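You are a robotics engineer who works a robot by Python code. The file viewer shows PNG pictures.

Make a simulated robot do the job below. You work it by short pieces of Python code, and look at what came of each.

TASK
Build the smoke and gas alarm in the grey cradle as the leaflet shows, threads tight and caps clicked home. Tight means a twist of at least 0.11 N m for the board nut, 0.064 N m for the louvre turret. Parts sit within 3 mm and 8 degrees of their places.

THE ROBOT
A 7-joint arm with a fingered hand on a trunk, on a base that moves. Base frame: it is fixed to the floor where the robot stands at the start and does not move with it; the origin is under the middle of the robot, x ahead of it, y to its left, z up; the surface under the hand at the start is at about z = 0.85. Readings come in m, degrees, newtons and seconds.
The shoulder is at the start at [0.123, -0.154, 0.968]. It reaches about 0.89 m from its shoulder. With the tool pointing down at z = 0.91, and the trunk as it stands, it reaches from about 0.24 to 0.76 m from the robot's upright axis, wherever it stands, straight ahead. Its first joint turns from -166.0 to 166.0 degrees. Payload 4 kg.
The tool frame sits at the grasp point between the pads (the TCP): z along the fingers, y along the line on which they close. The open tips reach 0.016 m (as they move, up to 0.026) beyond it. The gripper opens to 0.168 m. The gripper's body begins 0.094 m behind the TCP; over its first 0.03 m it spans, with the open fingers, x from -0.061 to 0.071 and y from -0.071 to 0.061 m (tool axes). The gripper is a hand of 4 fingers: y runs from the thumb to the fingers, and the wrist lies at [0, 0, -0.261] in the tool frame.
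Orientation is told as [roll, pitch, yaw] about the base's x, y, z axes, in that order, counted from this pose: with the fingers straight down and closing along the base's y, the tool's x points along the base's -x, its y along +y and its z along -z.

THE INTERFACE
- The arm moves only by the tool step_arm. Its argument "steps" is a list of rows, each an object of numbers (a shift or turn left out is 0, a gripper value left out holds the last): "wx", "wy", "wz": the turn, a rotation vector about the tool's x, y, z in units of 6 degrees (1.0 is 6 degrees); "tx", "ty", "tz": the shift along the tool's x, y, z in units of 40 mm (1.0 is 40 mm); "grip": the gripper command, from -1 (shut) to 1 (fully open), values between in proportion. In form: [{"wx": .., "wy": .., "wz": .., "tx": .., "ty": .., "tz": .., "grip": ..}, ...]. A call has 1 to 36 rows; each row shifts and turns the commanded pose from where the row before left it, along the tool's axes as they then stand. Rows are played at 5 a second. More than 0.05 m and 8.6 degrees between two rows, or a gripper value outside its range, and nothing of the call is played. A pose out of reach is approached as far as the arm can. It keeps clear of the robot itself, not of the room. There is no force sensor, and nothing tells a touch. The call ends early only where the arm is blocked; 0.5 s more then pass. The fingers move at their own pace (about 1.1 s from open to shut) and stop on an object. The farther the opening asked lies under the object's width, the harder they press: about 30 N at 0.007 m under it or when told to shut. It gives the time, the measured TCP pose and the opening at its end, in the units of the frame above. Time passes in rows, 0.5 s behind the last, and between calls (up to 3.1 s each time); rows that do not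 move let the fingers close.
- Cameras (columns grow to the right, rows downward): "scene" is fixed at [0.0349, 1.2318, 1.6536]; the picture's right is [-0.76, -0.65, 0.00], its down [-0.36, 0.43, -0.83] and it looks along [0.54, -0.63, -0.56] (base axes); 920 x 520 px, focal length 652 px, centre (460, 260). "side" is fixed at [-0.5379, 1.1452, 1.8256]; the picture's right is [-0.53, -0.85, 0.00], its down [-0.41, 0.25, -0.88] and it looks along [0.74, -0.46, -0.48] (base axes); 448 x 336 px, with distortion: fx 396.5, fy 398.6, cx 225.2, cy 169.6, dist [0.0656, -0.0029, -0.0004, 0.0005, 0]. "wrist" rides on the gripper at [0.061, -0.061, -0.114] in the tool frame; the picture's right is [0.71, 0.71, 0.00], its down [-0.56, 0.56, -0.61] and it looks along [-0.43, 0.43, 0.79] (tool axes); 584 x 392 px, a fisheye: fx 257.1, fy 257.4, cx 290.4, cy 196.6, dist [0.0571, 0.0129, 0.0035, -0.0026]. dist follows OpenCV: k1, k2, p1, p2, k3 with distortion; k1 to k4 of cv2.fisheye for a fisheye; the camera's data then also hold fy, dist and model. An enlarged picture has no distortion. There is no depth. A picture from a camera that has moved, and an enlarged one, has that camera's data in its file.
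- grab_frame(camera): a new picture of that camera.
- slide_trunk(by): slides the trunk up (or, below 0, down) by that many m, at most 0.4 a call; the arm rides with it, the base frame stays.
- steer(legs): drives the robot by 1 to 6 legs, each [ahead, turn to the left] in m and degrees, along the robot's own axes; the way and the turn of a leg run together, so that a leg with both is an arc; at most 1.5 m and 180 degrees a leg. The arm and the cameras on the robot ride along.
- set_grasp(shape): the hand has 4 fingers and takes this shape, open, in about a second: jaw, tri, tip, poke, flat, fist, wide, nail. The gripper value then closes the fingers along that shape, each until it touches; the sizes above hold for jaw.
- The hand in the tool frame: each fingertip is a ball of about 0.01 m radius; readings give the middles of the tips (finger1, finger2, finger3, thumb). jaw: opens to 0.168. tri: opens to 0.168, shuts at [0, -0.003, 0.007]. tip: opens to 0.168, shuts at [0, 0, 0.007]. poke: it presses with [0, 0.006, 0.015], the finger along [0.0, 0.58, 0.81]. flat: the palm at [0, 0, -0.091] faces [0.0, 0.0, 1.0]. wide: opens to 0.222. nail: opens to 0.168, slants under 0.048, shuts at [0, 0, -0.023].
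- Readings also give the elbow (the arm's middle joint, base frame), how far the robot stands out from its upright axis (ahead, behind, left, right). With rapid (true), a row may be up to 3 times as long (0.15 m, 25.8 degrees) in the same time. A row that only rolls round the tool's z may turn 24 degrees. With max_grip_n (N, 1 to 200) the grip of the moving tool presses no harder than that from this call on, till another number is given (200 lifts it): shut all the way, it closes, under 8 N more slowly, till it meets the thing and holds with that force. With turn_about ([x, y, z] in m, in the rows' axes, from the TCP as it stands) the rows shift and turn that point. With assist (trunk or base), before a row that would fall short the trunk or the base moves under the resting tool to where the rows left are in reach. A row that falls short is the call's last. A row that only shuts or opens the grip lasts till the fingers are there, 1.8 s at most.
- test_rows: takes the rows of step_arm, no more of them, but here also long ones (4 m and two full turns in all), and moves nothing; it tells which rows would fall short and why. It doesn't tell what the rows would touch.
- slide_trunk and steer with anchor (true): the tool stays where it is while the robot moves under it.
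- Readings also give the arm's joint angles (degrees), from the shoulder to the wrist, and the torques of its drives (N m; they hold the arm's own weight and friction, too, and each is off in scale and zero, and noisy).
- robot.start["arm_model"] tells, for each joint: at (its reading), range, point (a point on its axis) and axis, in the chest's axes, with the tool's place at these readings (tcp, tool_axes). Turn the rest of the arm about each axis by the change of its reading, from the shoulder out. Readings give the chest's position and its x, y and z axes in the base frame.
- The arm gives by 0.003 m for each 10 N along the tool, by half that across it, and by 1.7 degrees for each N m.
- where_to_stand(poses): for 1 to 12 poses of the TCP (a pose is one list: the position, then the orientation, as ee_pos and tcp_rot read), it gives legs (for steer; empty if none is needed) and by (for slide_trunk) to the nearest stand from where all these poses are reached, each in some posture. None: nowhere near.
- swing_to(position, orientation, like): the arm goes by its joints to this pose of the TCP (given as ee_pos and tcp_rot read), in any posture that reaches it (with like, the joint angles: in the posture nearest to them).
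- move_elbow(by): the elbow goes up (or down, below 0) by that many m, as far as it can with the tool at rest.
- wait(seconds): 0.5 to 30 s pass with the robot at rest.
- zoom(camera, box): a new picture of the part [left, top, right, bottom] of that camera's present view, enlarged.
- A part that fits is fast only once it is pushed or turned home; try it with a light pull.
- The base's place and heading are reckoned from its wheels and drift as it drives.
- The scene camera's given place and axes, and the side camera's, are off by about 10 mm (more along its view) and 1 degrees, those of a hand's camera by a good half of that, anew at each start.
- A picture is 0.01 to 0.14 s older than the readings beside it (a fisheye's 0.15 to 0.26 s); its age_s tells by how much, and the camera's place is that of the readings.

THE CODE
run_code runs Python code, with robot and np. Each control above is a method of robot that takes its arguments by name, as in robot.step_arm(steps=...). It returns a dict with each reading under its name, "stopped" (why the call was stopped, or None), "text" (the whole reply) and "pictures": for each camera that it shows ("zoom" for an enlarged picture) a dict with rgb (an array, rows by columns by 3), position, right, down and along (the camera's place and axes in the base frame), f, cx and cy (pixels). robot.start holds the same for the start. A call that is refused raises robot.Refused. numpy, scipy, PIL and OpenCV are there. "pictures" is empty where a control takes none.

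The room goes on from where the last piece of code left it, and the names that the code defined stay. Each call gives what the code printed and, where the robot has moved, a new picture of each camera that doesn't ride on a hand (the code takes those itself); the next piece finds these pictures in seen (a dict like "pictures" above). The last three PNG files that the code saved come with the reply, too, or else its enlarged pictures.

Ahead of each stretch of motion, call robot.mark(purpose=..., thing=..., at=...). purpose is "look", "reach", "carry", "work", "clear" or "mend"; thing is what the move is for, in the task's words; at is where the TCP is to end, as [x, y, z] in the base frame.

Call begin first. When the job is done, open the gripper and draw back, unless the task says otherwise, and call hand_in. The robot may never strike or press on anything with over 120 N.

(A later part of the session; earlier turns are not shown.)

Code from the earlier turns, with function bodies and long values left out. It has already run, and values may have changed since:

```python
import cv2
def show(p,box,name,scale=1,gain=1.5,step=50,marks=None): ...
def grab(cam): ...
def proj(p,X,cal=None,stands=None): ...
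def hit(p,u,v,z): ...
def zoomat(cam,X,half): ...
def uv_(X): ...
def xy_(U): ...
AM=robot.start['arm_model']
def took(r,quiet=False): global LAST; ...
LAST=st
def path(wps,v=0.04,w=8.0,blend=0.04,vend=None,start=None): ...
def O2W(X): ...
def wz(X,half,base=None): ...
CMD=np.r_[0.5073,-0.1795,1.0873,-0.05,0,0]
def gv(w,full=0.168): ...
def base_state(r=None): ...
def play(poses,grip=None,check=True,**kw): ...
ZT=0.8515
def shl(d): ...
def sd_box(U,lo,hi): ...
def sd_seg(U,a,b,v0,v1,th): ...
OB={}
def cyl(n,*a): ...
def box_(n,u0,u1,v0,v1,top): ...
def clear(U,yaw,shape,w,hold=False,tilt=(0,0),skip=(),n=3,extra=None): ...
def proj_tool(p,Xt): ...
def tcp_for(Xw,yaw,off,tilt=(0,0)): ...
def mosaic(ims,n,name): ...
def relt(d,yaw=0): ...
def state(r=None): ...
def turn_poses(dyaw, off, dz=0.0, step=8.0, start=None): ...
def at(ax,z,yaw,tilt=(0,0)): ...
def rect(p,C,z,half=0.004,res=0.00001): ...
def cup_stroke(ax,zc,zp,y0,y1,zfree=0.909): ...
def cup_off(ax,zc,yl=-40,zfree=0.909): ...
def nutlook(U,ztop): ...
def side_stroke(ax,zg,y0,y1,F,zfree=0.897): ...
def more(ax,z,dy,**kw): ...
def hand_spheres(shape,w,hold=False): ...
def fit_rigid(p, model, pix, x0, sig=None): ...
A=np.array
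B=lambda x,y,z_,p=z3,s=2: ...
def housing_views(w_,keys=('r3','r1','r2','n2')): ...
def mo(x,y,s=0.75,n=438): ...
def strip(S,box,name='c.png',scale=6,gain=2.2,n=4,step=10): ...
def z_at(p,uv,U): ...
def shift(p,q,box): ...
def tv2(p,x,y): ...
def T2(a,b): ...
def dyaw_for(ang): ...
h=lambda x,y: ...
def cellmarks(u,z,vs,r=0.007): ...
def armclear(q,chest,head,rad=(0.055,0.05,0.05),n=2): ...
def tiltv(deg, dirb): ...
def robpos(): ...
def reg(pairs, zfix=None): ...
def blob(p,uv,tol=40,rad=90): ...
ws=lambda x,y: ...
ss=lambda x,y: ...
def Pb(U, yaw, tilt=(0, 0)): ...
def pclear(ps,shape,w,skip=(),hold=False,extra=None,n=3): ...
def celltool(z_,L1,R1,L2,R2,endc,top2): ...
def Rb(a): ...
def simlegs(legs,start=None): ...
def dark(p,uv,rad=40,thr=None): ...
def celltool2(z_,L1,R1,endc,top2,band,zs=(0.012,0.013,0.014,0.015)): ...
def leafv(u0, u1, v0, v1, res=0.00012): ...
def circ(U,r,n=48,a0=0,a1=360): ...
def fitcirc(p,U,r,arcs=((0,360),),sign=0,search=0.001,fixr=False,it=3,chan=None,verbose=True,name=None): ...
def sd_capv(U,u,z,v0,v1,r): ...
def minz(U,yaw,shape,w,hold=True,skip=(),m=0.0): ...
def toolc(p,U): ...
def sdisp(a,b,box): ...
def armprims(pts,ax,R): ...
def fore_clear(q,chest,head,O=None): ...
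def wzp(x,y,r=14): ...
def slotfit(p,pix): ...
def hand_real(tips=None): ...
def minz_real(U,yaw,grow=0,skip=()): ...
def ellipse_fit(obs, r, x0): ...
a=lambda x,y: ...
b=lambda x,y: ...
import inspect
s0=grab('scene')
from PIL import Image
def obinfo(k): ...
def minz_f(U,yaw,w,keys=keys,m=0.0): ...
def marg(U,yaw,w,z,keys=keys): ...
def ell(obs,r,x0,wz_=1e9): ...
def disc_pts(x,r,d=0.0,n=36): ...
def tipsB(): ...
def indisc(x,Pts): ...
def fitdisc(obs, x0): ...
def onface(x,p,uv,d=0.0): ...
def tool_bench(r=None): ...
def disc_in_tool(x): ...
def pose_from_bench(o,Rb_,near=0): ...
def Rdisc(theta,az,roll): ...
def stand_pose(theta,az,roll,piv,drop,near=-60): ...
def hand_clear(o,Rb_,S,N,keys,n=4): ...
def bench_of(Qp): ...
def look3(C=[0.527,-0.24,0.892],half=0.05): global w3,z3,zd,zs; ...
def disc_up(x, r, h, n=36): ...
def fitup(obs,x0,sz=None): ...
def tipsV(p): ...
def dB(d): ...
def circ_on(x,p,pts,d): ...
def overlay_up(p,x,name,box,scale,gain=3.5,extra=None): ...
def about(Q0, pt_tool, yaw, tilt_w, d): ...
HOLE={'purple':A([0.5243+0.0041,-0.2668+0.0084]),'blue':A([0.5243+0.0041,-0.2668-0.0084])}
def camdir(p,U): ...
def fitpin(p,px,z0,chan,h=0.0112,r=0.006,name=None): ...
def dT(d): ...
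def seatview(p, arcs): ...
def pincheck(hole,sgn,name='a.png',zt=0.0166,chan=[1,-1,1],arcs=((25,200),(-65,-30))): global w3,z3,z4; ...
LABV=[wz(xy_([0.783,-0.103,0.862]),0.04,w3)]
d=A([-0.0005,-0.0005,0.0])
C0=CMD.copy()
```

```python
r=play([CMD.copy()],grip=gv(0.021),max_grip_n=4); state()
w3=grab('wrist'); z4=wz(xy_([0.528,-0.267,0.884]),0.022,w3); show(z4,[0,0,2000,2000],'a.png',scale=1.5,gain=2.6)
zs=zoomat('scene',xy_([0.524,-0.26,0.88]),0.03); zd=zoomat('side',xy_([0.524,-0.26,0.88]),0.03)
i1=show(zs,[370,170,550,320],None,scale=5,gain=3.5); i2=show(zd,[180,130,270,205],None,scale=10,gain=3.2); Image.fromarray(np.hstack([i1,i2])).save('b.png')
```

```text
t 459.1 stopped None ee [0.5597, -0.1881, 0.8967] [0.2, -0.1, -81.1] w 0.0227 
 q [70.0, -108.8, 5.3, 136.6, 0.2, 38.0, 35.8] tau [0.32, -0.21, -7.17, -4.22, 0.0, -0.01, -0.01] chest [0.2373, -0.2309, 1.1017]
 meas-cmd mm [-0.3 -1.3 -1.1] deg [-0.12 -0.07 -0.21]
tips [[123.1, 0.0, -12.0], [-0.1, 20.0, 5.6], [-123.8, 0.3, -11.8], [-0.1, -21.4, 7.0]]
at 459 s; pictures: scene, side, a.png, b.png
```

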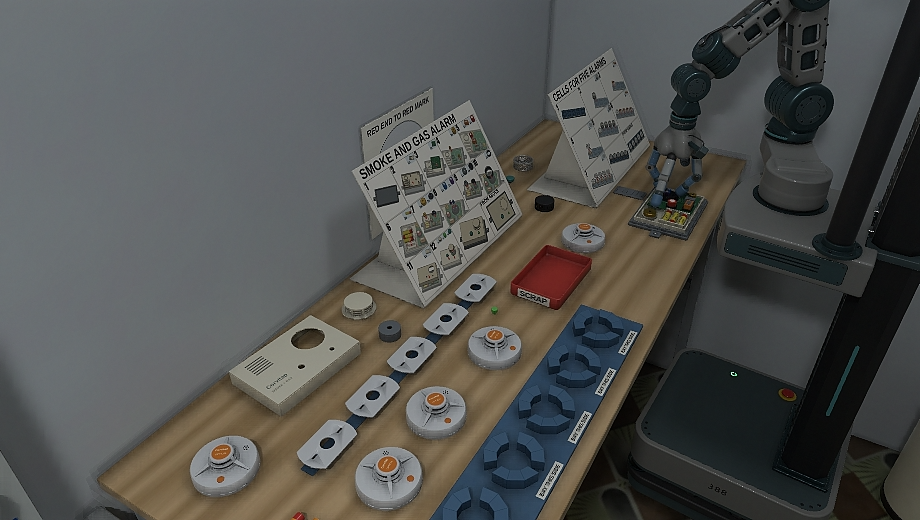

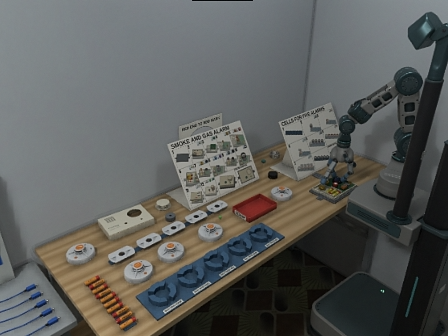

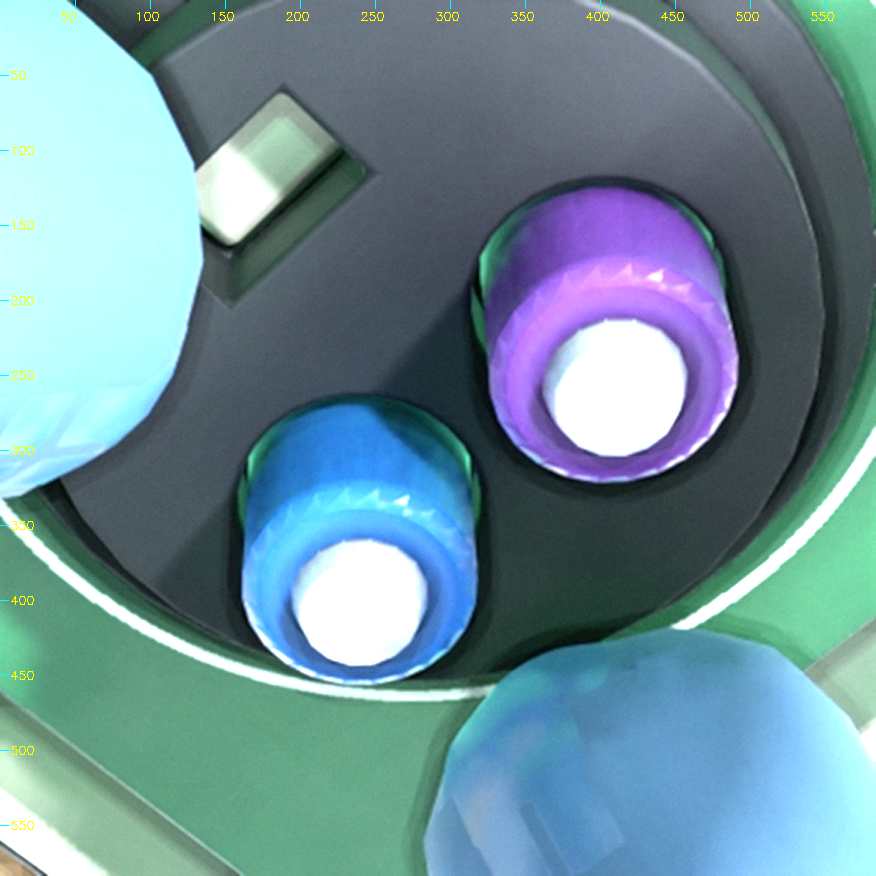

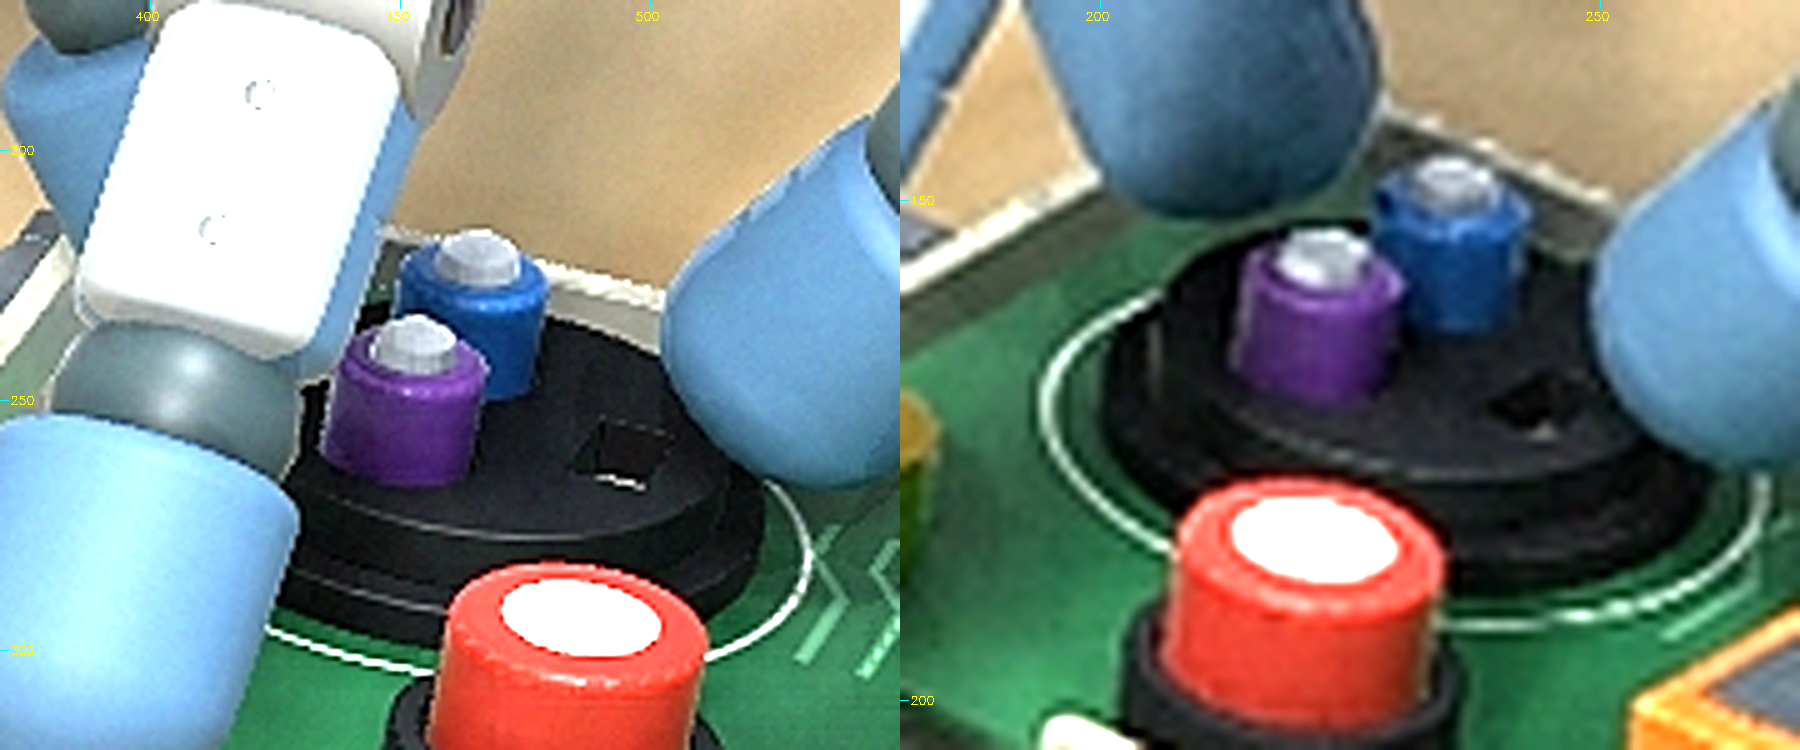

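```python
zs0=zs; C0=CMD.copy()
robot.mark(purpose='work',thing='blue receiver',at=[float(x) for x in (C0[:3]+[0,0,0.003])])
zz_=[0.005,0.011,0.013,0.013,0.011,0.0085,0.006,0.0035,0.001]
ps=[C0+dB([0.0004,0.0003,z_]) for z_ in zz_]
r=play(ps,grip=[gv(0.021),gv(0.021)]+[-1]*7,max_grip_n=15); state()
zs=zoomat('scene',xy_([0.524,-0.26,0.88]),0.03)
Image.fromarray(np.hstack([show(zs0,[400,170,520,290],None,scale=7,gain=3.5),show(zs,[400,170,520,290],None,scale=7,gain=3.5)])).save('b.png')
print(robpos()); print(AM)
```

```text
t 461.5 stopped None ee [0.561, -0.1866, 0.9019] [0.3, 0.0, -81.1] w 0.0 
 q [69.5, -108.5, 4.4, 136.2, 0.2, 39.1, 35.9] tau [-0.12, -0.07, -3.87, -2.03, -0.2, -0.33, -0.02] chest [0.2378, -0.2316, 1.1026]
 meas-cmd mm [ 0.6 -0.1  3.1] deg [-0.12  0.05 -0.3 ]
tips [[108.7, 0.3, -0.8], [0.1, 7.2, 5.9], [-108.2, 0.4, -0.9], [-0.6, -5.0, 6.3]]
(array([ 0.2056, -0.2681]), np.float64(-2.82))
{'at': [67.78, -52.71, -5.16, 95.11, -41.29, 90.05, -63.78], 'range': [[-164.0, 164.0], [-135.0, 135.0], [-84.0, 118.0], [2.0, 147.0], [-84.0, 84.0], [-115.0, 115.0], [-172.0, 172.0]], 'point': [[0.06, 0.0, -0.1597], [0.1228, -0.1536, -0.0797], [0.1228, -0.1536, 0.0001], [0.1346, -0.1568, 0.2645], [0.3388, -0.2118, 0.3007], [0.406, -0.1787, 0.3007], [0.406, -0.1787, 0.2307]], 'axis': [[0.0, 0.0, -1.0], [0.0, 0.0, -1.0], [0.26, 0.9656, 0.0], [0.26, 0.9656, 0.0], [0.0009, -0.0003, -1.0], [-0.4419, 0.8971, -0.0007], [0.0002, -0.0007, -1.0]], 'slides': [False, False, False, False, False, False, False], 'tcp': [0.406, -0.1789, 0.0399], 'tool_axes': [[-1.0, -0.0001, -0.0002], [-0.0001, 1.0, -0.0007], [0.0002, -0.0007, -1.0]]}
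at 461 s; pictures: scene, side, b.png
```

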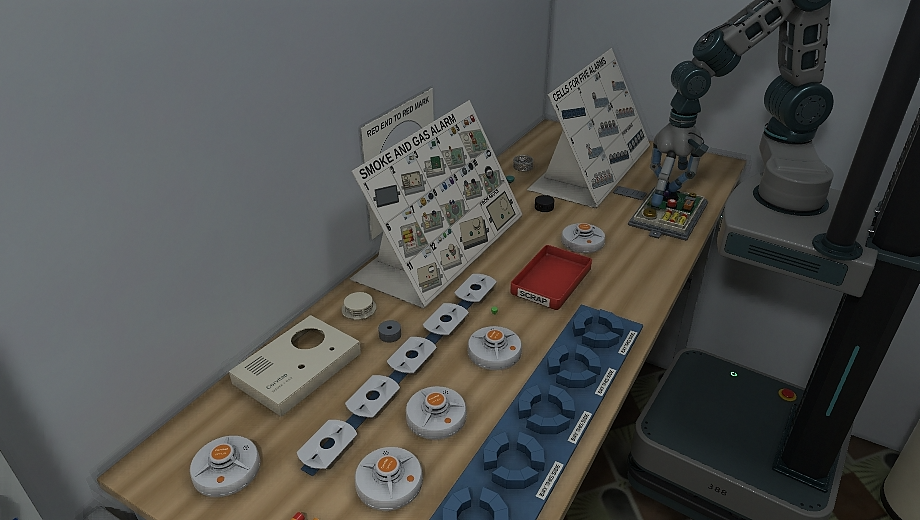

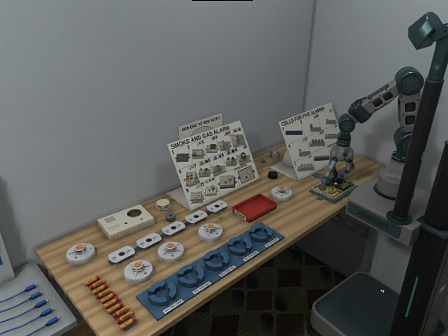

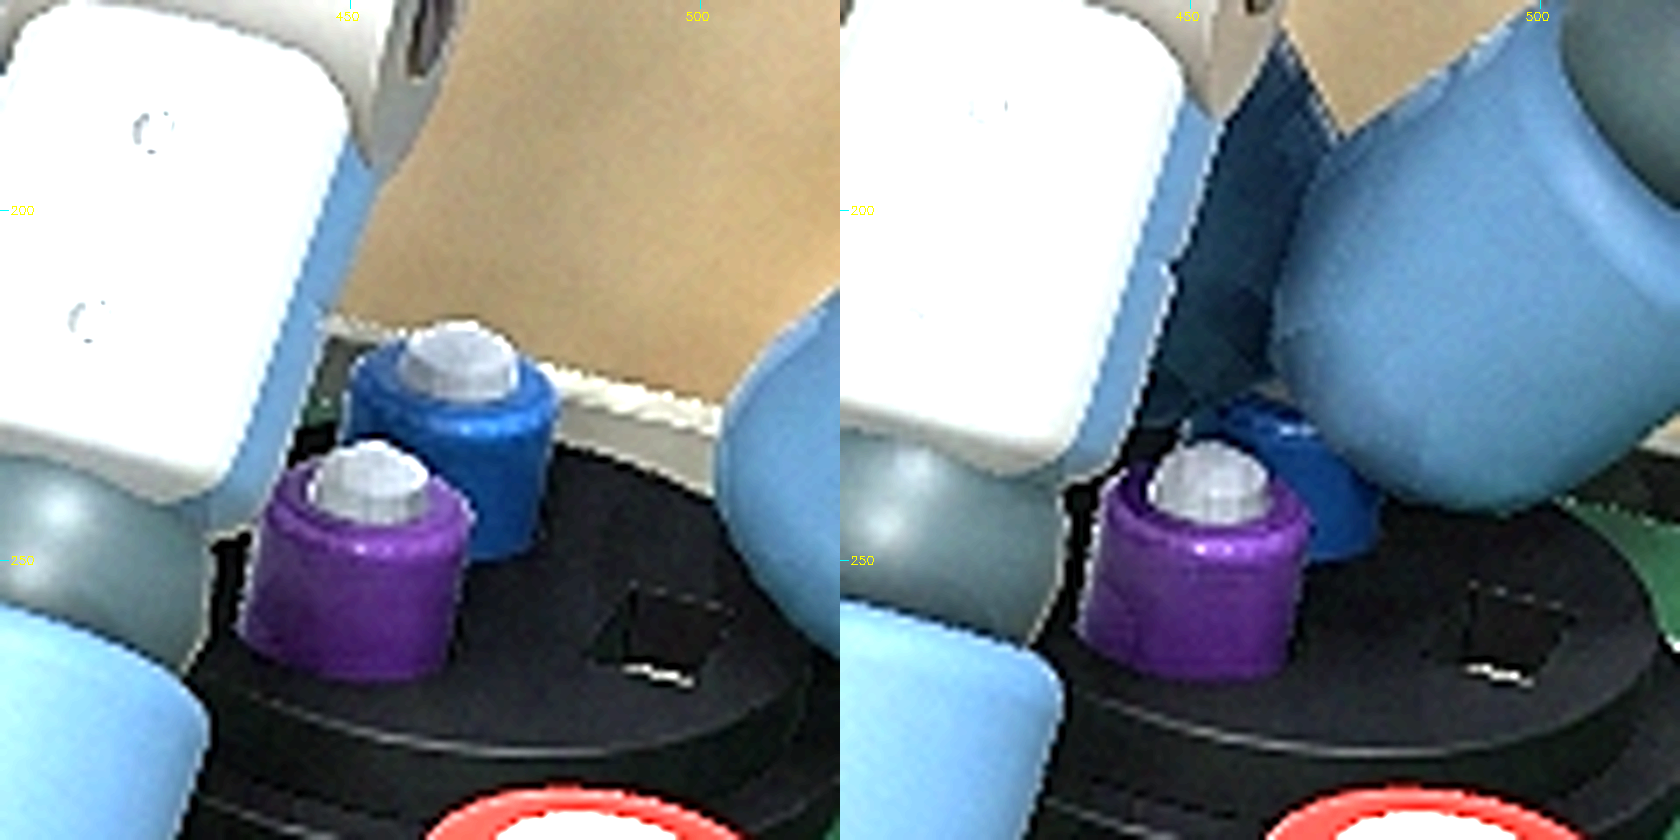

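```python
cyl('blueS',*HOLE['blue'],0.006,0.8897); cyl('blueT',*HOLE['blue'],0.0035,0.8922)
p=LABV[0]; a_=camdir(p,[0.783,-0.103]); print(a_)
Ubt,rbt=fitcirc(p,[0.783,-0.103,ZT],0.024,arcs=((a_-70,a_+70),),sign=1,search=0.004)
for zt_ in (0.870,0.872,0.874):
    Utp,rtp=fitcirc(p,[Ubt[0],Ubt[1],zt_],0.024,arcs=((a_+110,a_+250),),sign=1,search=0.003)
zl=zoomat('scene',xy_([0.783,-0.103,0.862]),0.03)
show(zl,[370,180,550,340],'a.png',scale=5,gain=4,marks=np.vstack([proj(zl,circ([Ubt[0],Ubt[1],ZT],rbt,24)),proj(zl,circ([Ubt[0],Ubt[1],0.872],rbt,24))]))
print('L2 foot edge',[uv_(hit(p,x_/1.5,y_/1.5,ZT)).round(4) for x_,y_ in [(60,462),(835,757)]])
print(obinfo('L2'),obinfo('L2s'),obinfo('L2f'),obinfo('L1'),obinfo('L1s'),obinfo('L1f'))
for yaw in range(-170,131,15):
    print(yaw,clear([Ubt[0],Ubt[1],0.874],yaw,'jaw',0.062,skip=('lab',),n=3),clear([0.5243,-0.2668,0.8995],yaw,'jaw',0.056,skip=('flange','boss'),n=2))
```

```text
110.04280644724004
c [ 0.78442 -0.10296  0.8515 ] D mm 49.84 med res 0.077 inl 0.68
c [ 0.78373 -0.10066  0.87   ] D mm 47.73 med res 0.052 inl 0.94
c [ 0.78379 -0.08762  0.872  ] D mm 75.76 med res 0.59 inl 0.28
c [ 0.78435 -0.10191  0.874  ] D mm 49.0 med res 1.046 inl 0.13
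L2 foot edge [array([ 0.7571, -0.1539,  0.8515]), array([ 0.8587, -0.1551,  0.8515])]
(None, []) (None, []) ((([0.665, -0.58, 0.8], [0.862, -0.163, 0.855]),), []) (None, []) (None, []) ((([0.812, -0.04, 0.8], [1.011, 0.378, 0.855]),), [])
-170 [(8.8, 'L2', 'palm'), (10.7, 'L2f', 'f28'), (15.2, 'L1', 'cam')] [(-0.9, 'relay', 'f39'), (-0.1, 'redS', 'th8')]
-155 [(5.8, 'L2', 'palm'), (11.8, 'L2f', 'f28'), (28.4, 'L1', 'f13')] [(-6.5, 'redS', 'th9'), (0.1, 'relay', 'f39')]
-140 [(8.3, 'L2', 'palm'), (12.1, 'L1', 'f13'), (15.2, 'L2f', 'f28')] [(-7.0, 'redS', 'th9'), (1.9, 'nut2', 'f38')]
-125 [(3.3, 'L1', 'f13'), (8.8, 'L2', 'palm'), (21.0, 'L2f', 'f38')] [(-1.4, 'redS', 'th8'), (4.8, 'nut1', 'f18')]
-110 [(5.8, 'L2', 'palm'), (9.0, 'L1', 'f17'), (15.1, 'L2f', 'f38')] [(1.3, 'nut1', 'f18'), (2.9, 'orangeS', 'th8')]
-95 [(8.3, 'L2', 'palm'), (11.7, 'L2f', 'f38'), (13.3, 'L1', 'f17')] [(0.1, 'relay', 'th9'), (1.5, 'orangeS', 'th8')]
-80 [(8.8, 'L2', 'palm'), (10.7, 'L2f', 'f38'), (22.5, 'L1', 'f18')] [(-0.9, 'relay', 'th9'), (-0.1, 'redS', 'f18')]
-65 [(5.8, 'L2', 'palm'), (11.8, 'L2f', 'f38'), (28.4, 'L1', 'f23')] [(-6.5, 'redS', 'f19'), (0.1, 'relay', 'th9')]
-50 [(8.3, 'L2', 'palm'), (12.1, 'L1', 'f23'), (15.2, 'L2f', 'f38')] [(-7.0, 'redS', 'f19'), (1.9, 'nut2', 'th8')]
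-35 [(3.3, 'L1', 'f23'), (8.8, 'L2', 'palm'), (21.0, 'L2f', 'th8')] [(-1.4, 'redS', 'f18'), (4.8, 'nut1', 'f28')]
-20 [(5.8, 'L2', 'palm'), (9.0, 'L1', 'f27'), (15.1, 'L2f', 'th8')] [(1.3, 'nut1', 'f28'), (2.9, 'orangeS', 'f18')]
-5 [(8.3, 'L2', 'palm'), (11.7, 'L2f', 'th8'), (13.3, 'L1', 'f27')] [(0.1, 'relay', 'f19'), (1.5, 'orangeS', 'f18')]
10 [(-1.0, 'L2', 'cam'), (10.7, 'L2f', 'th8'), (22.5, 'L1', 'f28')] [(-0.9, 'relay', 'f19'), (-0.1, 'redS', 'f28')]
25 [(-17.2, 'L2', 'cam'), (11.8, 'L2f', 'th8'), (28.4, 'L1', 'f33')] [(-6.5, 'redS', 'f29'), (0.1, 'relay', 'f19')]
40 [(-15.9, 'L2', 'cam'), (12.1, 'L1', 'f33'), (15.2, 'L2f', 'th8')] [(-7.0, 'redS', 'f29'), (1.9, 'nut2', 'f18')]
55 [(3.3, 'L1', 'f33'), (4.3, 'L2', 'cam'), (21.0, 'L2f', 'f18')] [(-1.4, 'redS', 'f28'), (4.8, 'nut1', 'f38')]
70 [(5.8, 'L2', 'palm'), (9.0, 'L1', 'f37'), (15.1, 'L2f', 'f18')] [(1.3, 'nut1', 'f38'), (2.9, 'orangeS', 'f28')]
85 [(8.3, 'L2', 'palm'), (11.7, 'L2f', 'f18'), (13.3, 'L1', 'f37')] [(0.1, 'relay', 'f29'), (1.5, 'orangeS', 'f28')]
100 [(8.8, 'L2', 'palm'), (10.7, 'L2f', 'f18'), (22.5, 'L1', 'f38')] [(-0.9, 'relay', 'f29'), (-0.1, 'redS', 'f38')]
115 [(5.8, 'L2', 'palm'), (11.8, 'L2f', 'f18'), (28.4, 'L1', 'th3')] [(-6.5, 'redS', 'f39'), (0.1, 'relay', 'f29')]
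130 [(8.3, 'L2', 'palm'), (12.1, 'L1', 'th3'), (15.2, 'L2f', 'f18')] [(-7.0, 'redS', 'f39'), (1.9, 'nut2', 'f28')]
at 461 s; pictures: a.png
```

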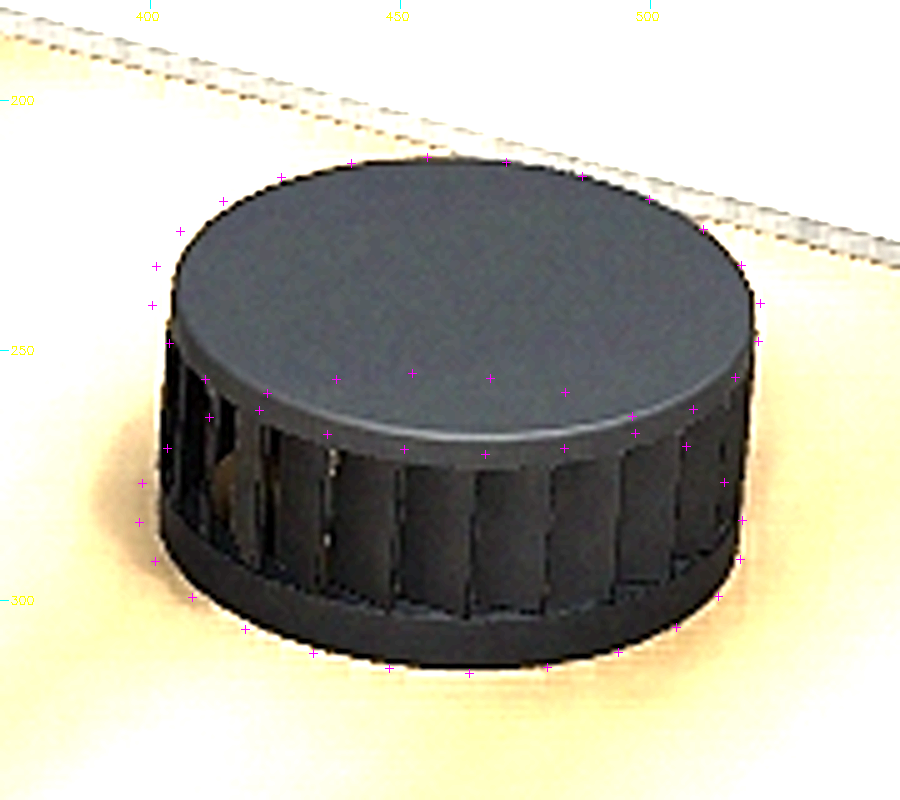

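```python
box_('L2f',0.665,0.862,-0.58,-0.156,0.855)
robot.mark(purpose='clear',thing='blue receiver',at=[float(x) for x in Pb([0.535,-0.255,0.935],-76)[:3]])
r=play(path([CMD+A([0,0,0.02,0,0,0]),Pb([0.535,-0.255,0.935],-76)],v=0.02,blend=0.008),max_grip_n=200)
r=took(robot.set_grasp(shape='jaw'),True)
UL=A([0.7837,-0.1022]); Q=Pb([UL[0]-0.003,UL[1]+0.006,0.905],-55)
robot.mark(purpose='reach',thing='labyrinth cap',at=[float(x) for x in Pb([UL[0],UL[1]+0.004,0.875],-55)[:3]])
ps=path([Pb([0.63,-0.10,0.945],-62),Pb([0.76,-0.09,0.93],-55),Q],v=0.04,blend=0.04)
ws_=np.interp(np.arange(len(ps)),[0,3,99],[0.168,0.064,0.064])
print(len(ps),pclear(ps,'jaw',ws_,n=5))
r=play(ps,grip=gv(0.064),max_grip_n=200); state()
ch,hd=base_state(); print(fore_clear(A(LAST['joint angles']),ch,hd),armclear(A(LAST['joint angles']),ch,hd))
w3=grab('wrist'); z3=wz(xy_([UL[0],UL[1],0.865]),0.045,w3); show(z3,[0,0,2000,2000],'a.png',scale=1.6,gain=2.5)
Image.fromarray(w3['rgb']).resize((1168,784)).save('b.png')
zs=zoomat('scene',xy_([0.79,-0.12,0.99]),0.13); show(zs,[200,0,720,520],'c.png',scale=1.8,gain=1.8)
```

```text
t 462.7 stopped None ee [0.5628, -0.1671, 0.934] [0.4, -0.1, -77.2] w 0.0 
 q [66.8, -108.8, 0.5, 132.6, 0.3, 46.7, 34.9] tau [-0.06, 0.34, -7.1, -5.16, -0.13, 0.03, -0.06] chest [0.2383, -0.2314, 1.1024]
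 meas-cmd mm [-0.6  0.4 -1. ] deg [-0.22 -0.01 -0.41]
11 [(-9.7, 'L2', 'f33', 7), (17.0, 'L1', 'f23', 10), (17.0, 'lab', 'f39', 10), (32.5, 'redS', 'th9', 1), (34.2, 'orangeS', 'th9', 0)]
t 466.3 stopped None ee [0.7817, 0.0276, 0.9054] [0.0, 0.1, -56.2] w 0.0642 
 q [32.7, -70.9, 41.8, 77.7, 0.0, 60.5, 10.4] tau [0.58, -0.47, -15.86, -5.5, 0.05, -0.08, 0.0] chest [0.2383, -0.2313, 1.1027]
 meas-cmd mm [-0.1  0.5  0.4] deg [-0.22  0.08  0.06]
tips [[42.3, -0.2, 7.3], [-0.3, 41.8, 6.5], [-41.7, -0.2, 6.4], [0.5, -40.6, 5.8]]
[145, 36] [(38, 'L2', 'w5'), (136, 'L2s', 'w5')]
at 466 s; pictures: scene, side, a.png, b.png, c.png
```

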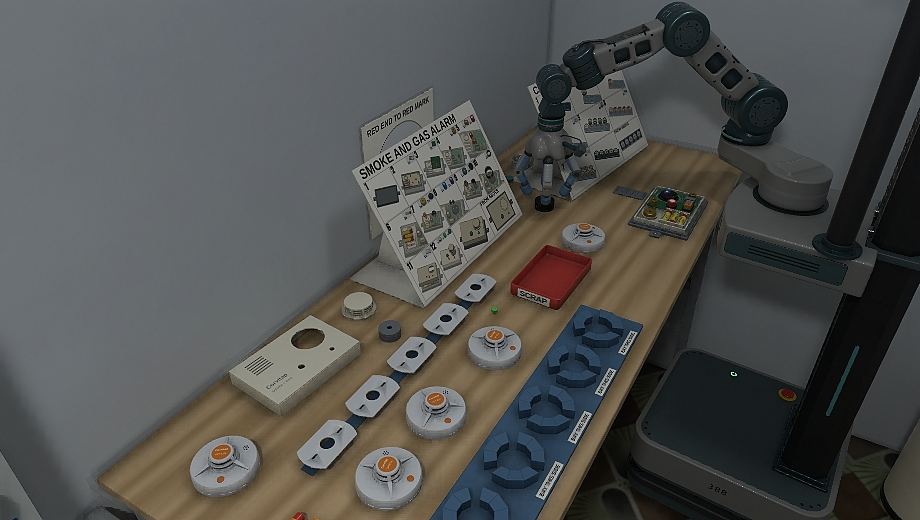

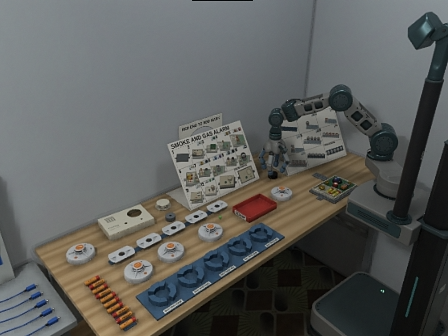

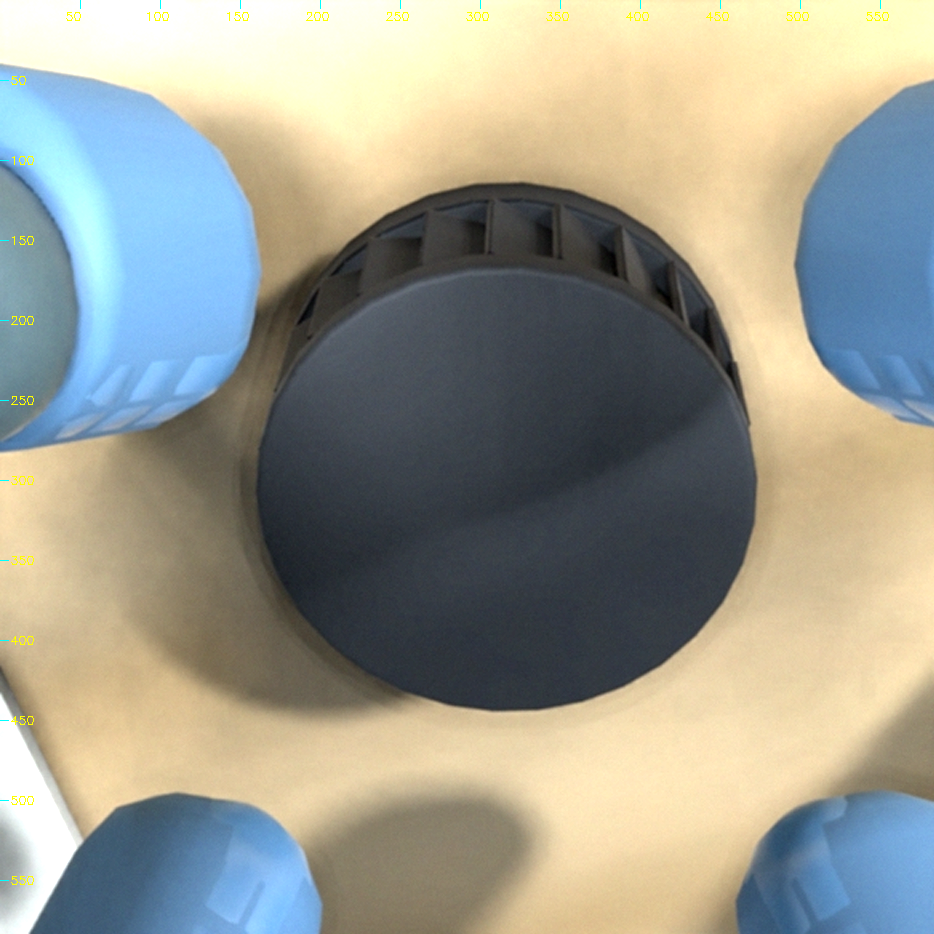

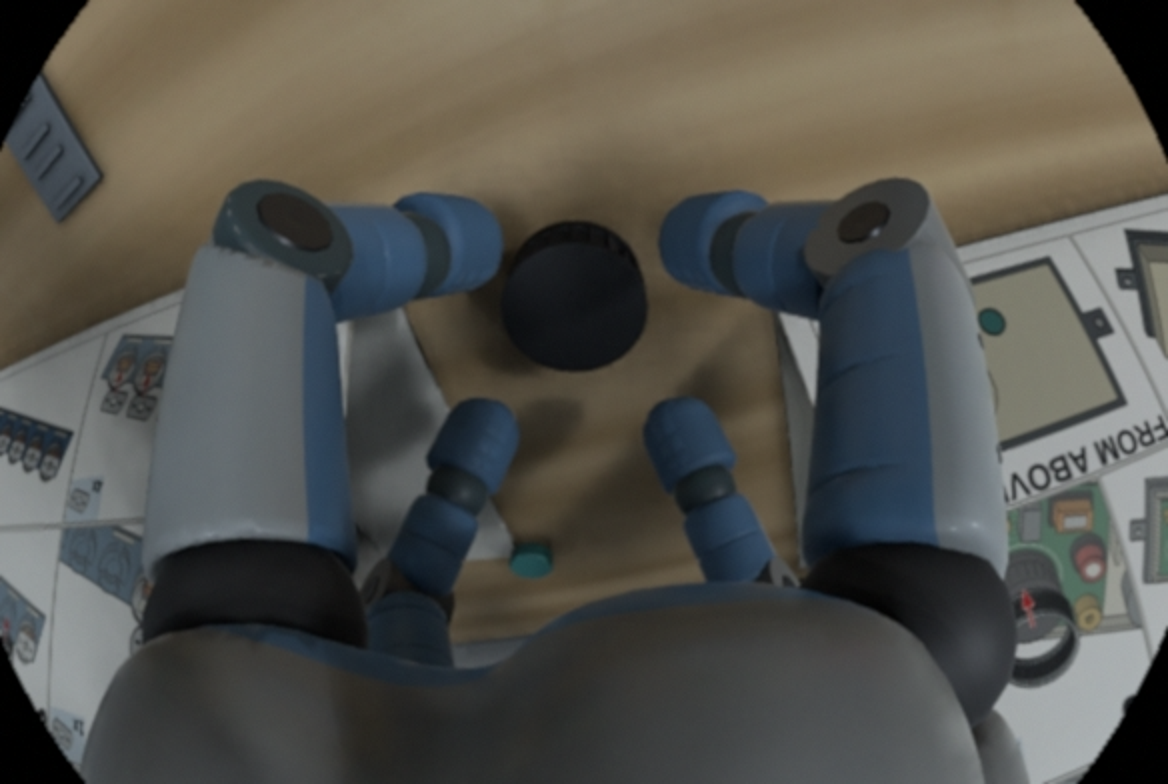

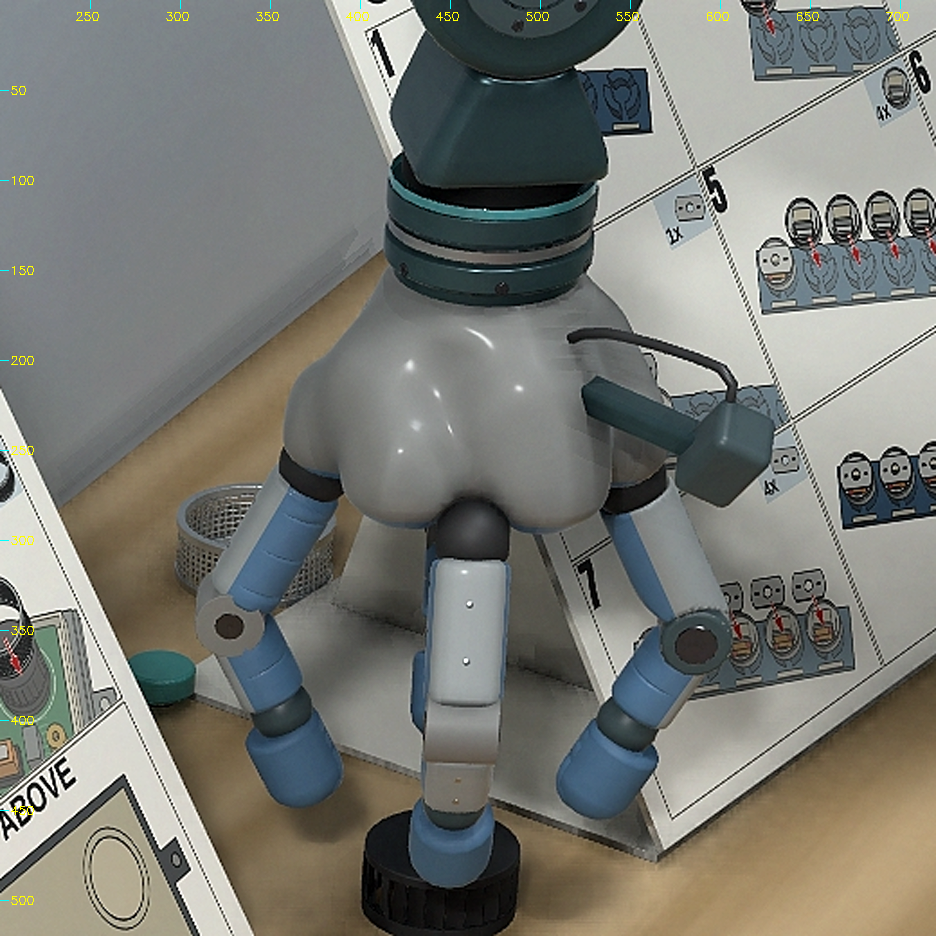

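```python
s1=grab('scene')
for box in ([615,100,650,165],[575,170,625,205]):
    x0_,y0_,x1_,y1_=box; a_=s0['rgb'][y0_:y1_,x0_:x1_].mean(2).astype(np.float32); b_=s1['rgb'][y0_:y1_,x0_:x1_].mean(2).astype(np.float32)
    print(cv2.phaseCorrelate(a_,b_))
Image.fromarray(np.hstack([show(s0,[520,40,670,220],None,scale=5,gain=1.6),show(s1,[520,40,670,220],None,scale=5,gain=1.6)])).save('a.png')
for i,p_ in enumerate(ps): print(i,uv_(O2W(p_[:3])).round(3),round(p_[3]+1),clear(uv_(O2W(p_[:3])),p_[3]+0.98,'jaw',0.064,n=1))
```

```text
((-1.3005530595148684, -3.959429131745935), 0.42796892994715846)
((8.280428312852834, 10.341831855153796), 0.009945430888070001)
0 [ 0.543 -0.243  0.936] -75 [(30.5, 'blueT', 'f39')]
1 [ 0.558 -0.218  0.937] -73 [(30.5, 'redS', 'th9')]
2 [ 0.577 -0.187  0.939] -70 [(41.6, 'nut1', 'th9')]
3 [ 0.596 -0.155  0.941] -67 [(48.3, 'piezoS', 'th9')]
4 [ 0.616 -0.125  0.943] -64 [(52.4, 'wallF', 'th9')]
5 [ 0.644 -0.103  0.943] -61 [(36.8, 'L2', 'f37')]
6 [ 0.68  -0.096  0.939] -59 [(10.8, 'L2', 'f37')]
7 [ 0.716 -0.093  0.935] -57 [(-9.7, 'L2', 'f33')]
8 [ 0.752 -0.091  0.928] -56 [(11.3, 'L2', 'palm')]
9 [ 0.773 -0.094  0.915] -55 [(7.8, 'L2', 'palm')]
10 [ 0.781 -0.096  0.905] -55 [(5.2, 'L2', 'palm')]
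at 466 s; pictures: a.png
```

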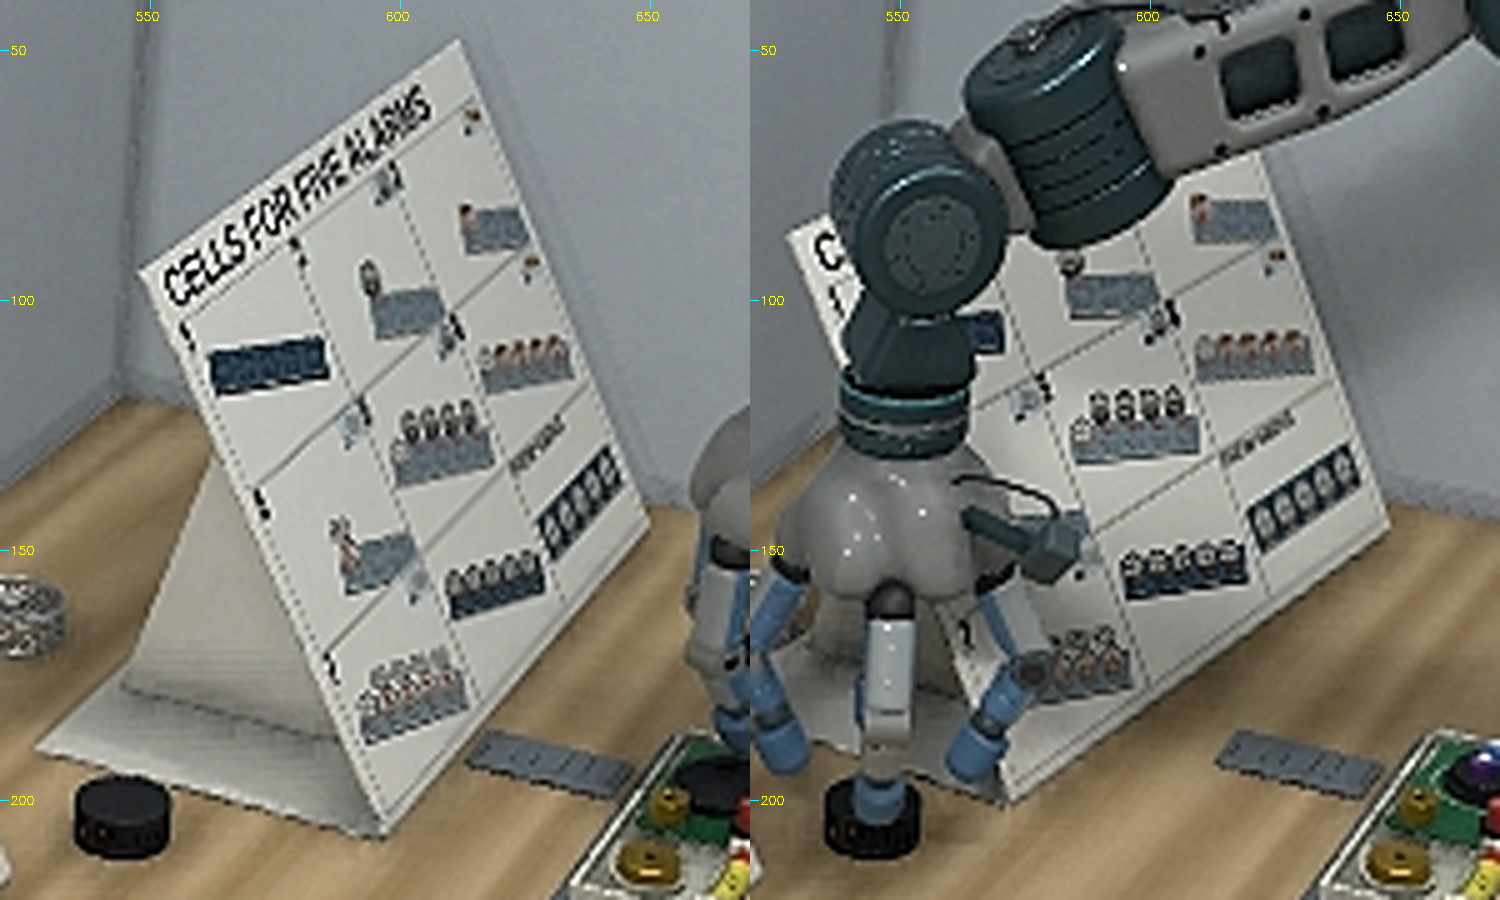

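```python
def gate(ps,shape,w,m=3.0,**kw):
    # dense check of a path; refuses to go on when too close
    D=[];Wd=[]; P0=CMD
    for i,Q_ in enumerate(ps):
        for f_ in (0.25,0.5,0.75,1): D.append(P0+(Q_-P0)*f_); Wd.append(w[i] if np.ndim(w) else w)
        P0=Q_
    c=pclear(D,shape,Wd,**kw); print('clearance',c)
    if c[0][0]<m: raise RuntimeError('too close')
for nm,p_,pts in (('old',s0,[(597,206.6),(649.6,144.6),(527.2,189.6)]),('new',s1,[(571.3,200.6),(647.6,145)])):
    print(nm,[uv_(hit(p_,x_,y_,0.853)).round(4) for x_,y_ in pts])
print('top-left old/new',uv_(hit(s0,548,94.5,1.115)).round(4),uv_(hit(s1,527.4,87,1.115)).round(4))
print('wrist: foot edge',[uv_(hit(w3,x_/2,y_/2,0.8535)).round(4) for x_,y_ in [(405,310),(440,395),(512,543),(510,556),(450,562)]])
zt=wz(xy_([0.91,-0.19,0.86]),0.06,w3); show(zt,[0,0,2000,2000],'a.png',scale=1.6,gain=2.2)
zs=zoomat('scene',xy_([0.91,-0.22,0.86]),0.06); show(zs,[200,60,720,460],'b.png',scale=2,gain=2.2,marks=np.vstack([proj(zs,circ([0.9165,-0.176,0.8676],0.0105,12)),proj(zs,circ([0.929,-0.28,0.8515],0.027,16))]))
zd=zoomat('side',xy_([0.82,-0.3,0.9]),0.2); show(zd,[0,0,2000,2000],'c.png',scale=2.4,gain=1.6)
```

```text
old [array([ 0.6691, -0.1667,  0.853 ]), array([ 0.6673, -0.5881,  0.853 ]), array([ 0.8575, -0.1615,  0.853 ])]
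new [array([ 0.7359, -0.1636,  0.853 ]), array([ 0.6715, -0.5825,  0.853 ])]
top-left old/new [ 0.817  -0.1602  1.115 ] [ 0.8811 -0.1826  1.115 ]
wrist: foot edge [array([ 0.7687, -0.1612,  0.8535]), array([ 0.8092, -0.1684,  0.8535]), array([ 0.9131, -0.1839,  0.8535]), array([ 0.9242, -0.1905,  0.8535]), array([ 0.9195, -0.2276,  0.8535])]
at 466 s; pictures: a.png, b.png, c.png
```

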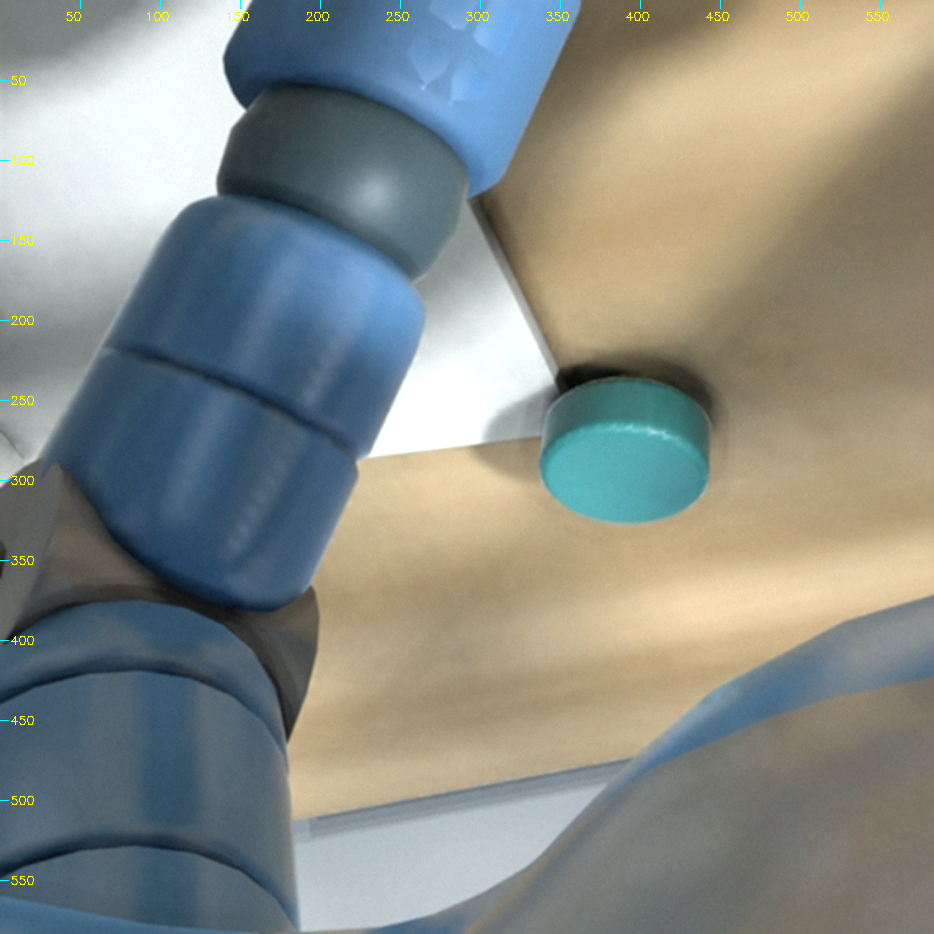

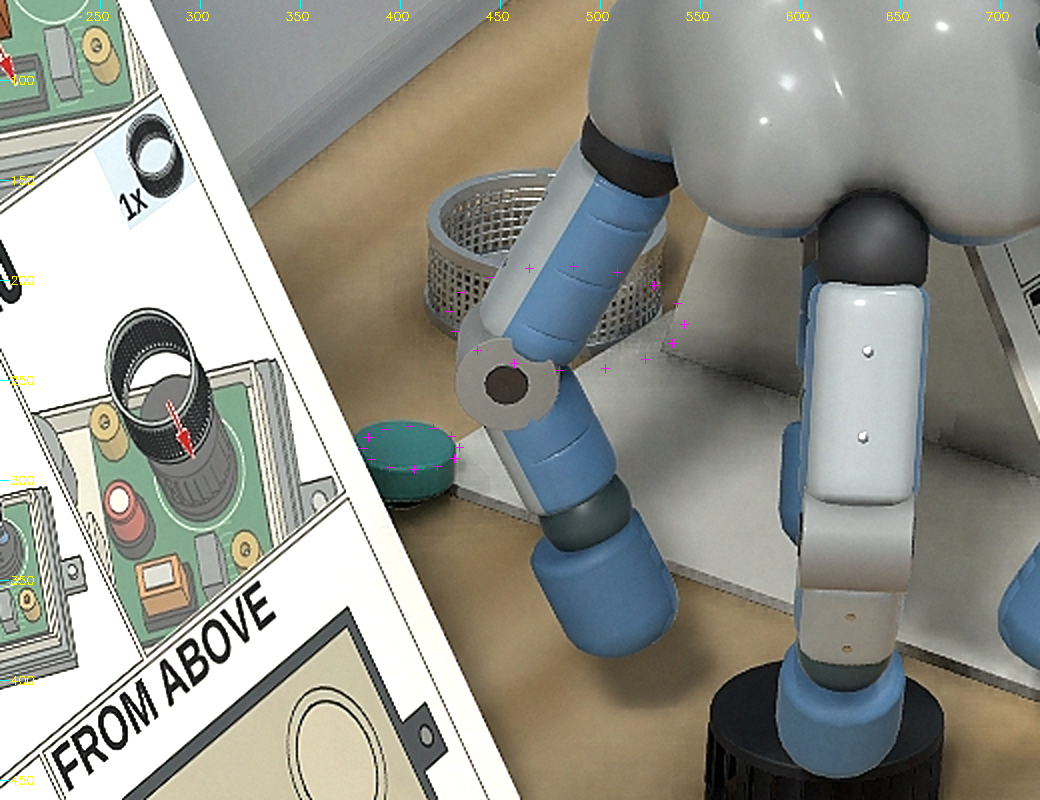

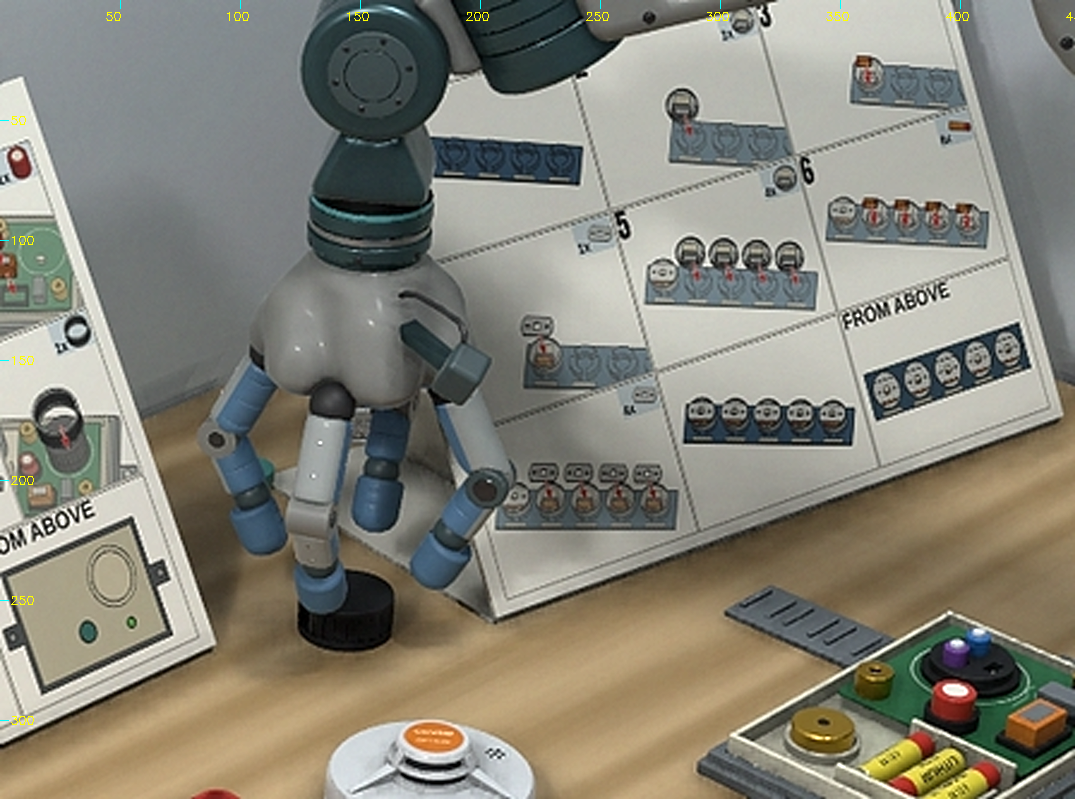

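```python
def setL2(F,psi):
    c_,s_=np.cos(np.radians(psi)),np.sin(np.radians(psi)); F=A(F,float)
    def loc(U):
        d=U[...,:2]-F; return np.stack([d[...,0]*c_+d[...,1]*s_,-d[...,0]*s_+d[...,1]*c_,U[...,2]],-1)
    def sheet(U):
        L=loc(U); e=A([0.5,0.866]); a=np.stack([L[...,0],L[...,2]-0.855],-1); s=a@e; n=a@A([0.866,-0.5])
        q=np.stack([np.abs(s-0.151)-0.151,np.abs(n-0.002)-0.002,np.abs(L[...,1]+0.212)-0.212],-1); return np.linalg.norm(np.maximum(q,0),axis=-1)+np.minimum(q.max(-1),0)
    OB['L2']=sheet; OB['L2f']=lambda U: sd_box(loc(U),[0,-0.424,0.8],[0.192,0,0.855])
    OB['L2s']=lambda U: sd_seg(loc(U),*L2S)
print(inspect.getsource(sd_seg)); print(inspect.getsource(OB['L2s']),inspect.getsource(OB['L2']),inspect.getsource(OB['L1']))
```

```text
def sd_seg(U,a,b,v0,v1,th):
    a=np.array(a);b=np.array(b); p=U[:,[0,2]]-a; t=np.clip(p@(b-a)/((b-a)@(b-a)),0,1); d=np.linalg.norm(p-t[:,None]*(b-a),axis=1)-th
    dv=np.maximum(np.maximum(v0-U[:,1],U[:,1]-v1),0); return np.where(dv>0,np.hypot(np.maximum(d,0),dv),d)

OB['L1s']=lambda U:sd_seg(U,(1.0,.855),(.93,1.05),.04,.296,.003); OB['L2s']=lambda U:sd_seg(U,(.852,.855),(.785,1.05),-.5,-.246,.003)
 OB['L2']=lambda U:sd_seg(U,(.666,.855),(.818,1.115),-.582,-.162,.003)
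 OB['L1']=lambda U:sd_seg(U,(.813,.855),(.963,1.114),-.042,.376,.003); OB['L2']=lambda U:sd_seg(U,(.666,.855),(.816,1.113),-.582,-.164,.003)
at 466 s; pictures: none, as the robot has not moved
```

```python
import inspect
print(CMD, bench_of(CMD)[0])
```

```text
[ 7.81836800e-01  2.71155724e-02  9.05000000e-01 -5.59756568e+01
  0.00000000e+00  0.00000000e+00] [ 0.7807 -0.0962  0.905 ]
at 466 s; pictures: none, as the robot has not moved
```

```python
sc=grab('scene'); sd=grab('side'); w3=grab('wrist')
show(sc,[0,0,920,520],'a.png',scale=1.6,gain=1.6)
zs=zoomat('scene',xy_([0.80,-0.2,0.95]),0.16); show(zs,[0,0,920,520],'b.png',scale=1.6,gain=1.8)
show(w3,[0,0,584,392],'c.png',scale=2.4,gain=1.8)
```

```text
at 466 s; pictures: a.png, b.png, c.png
```

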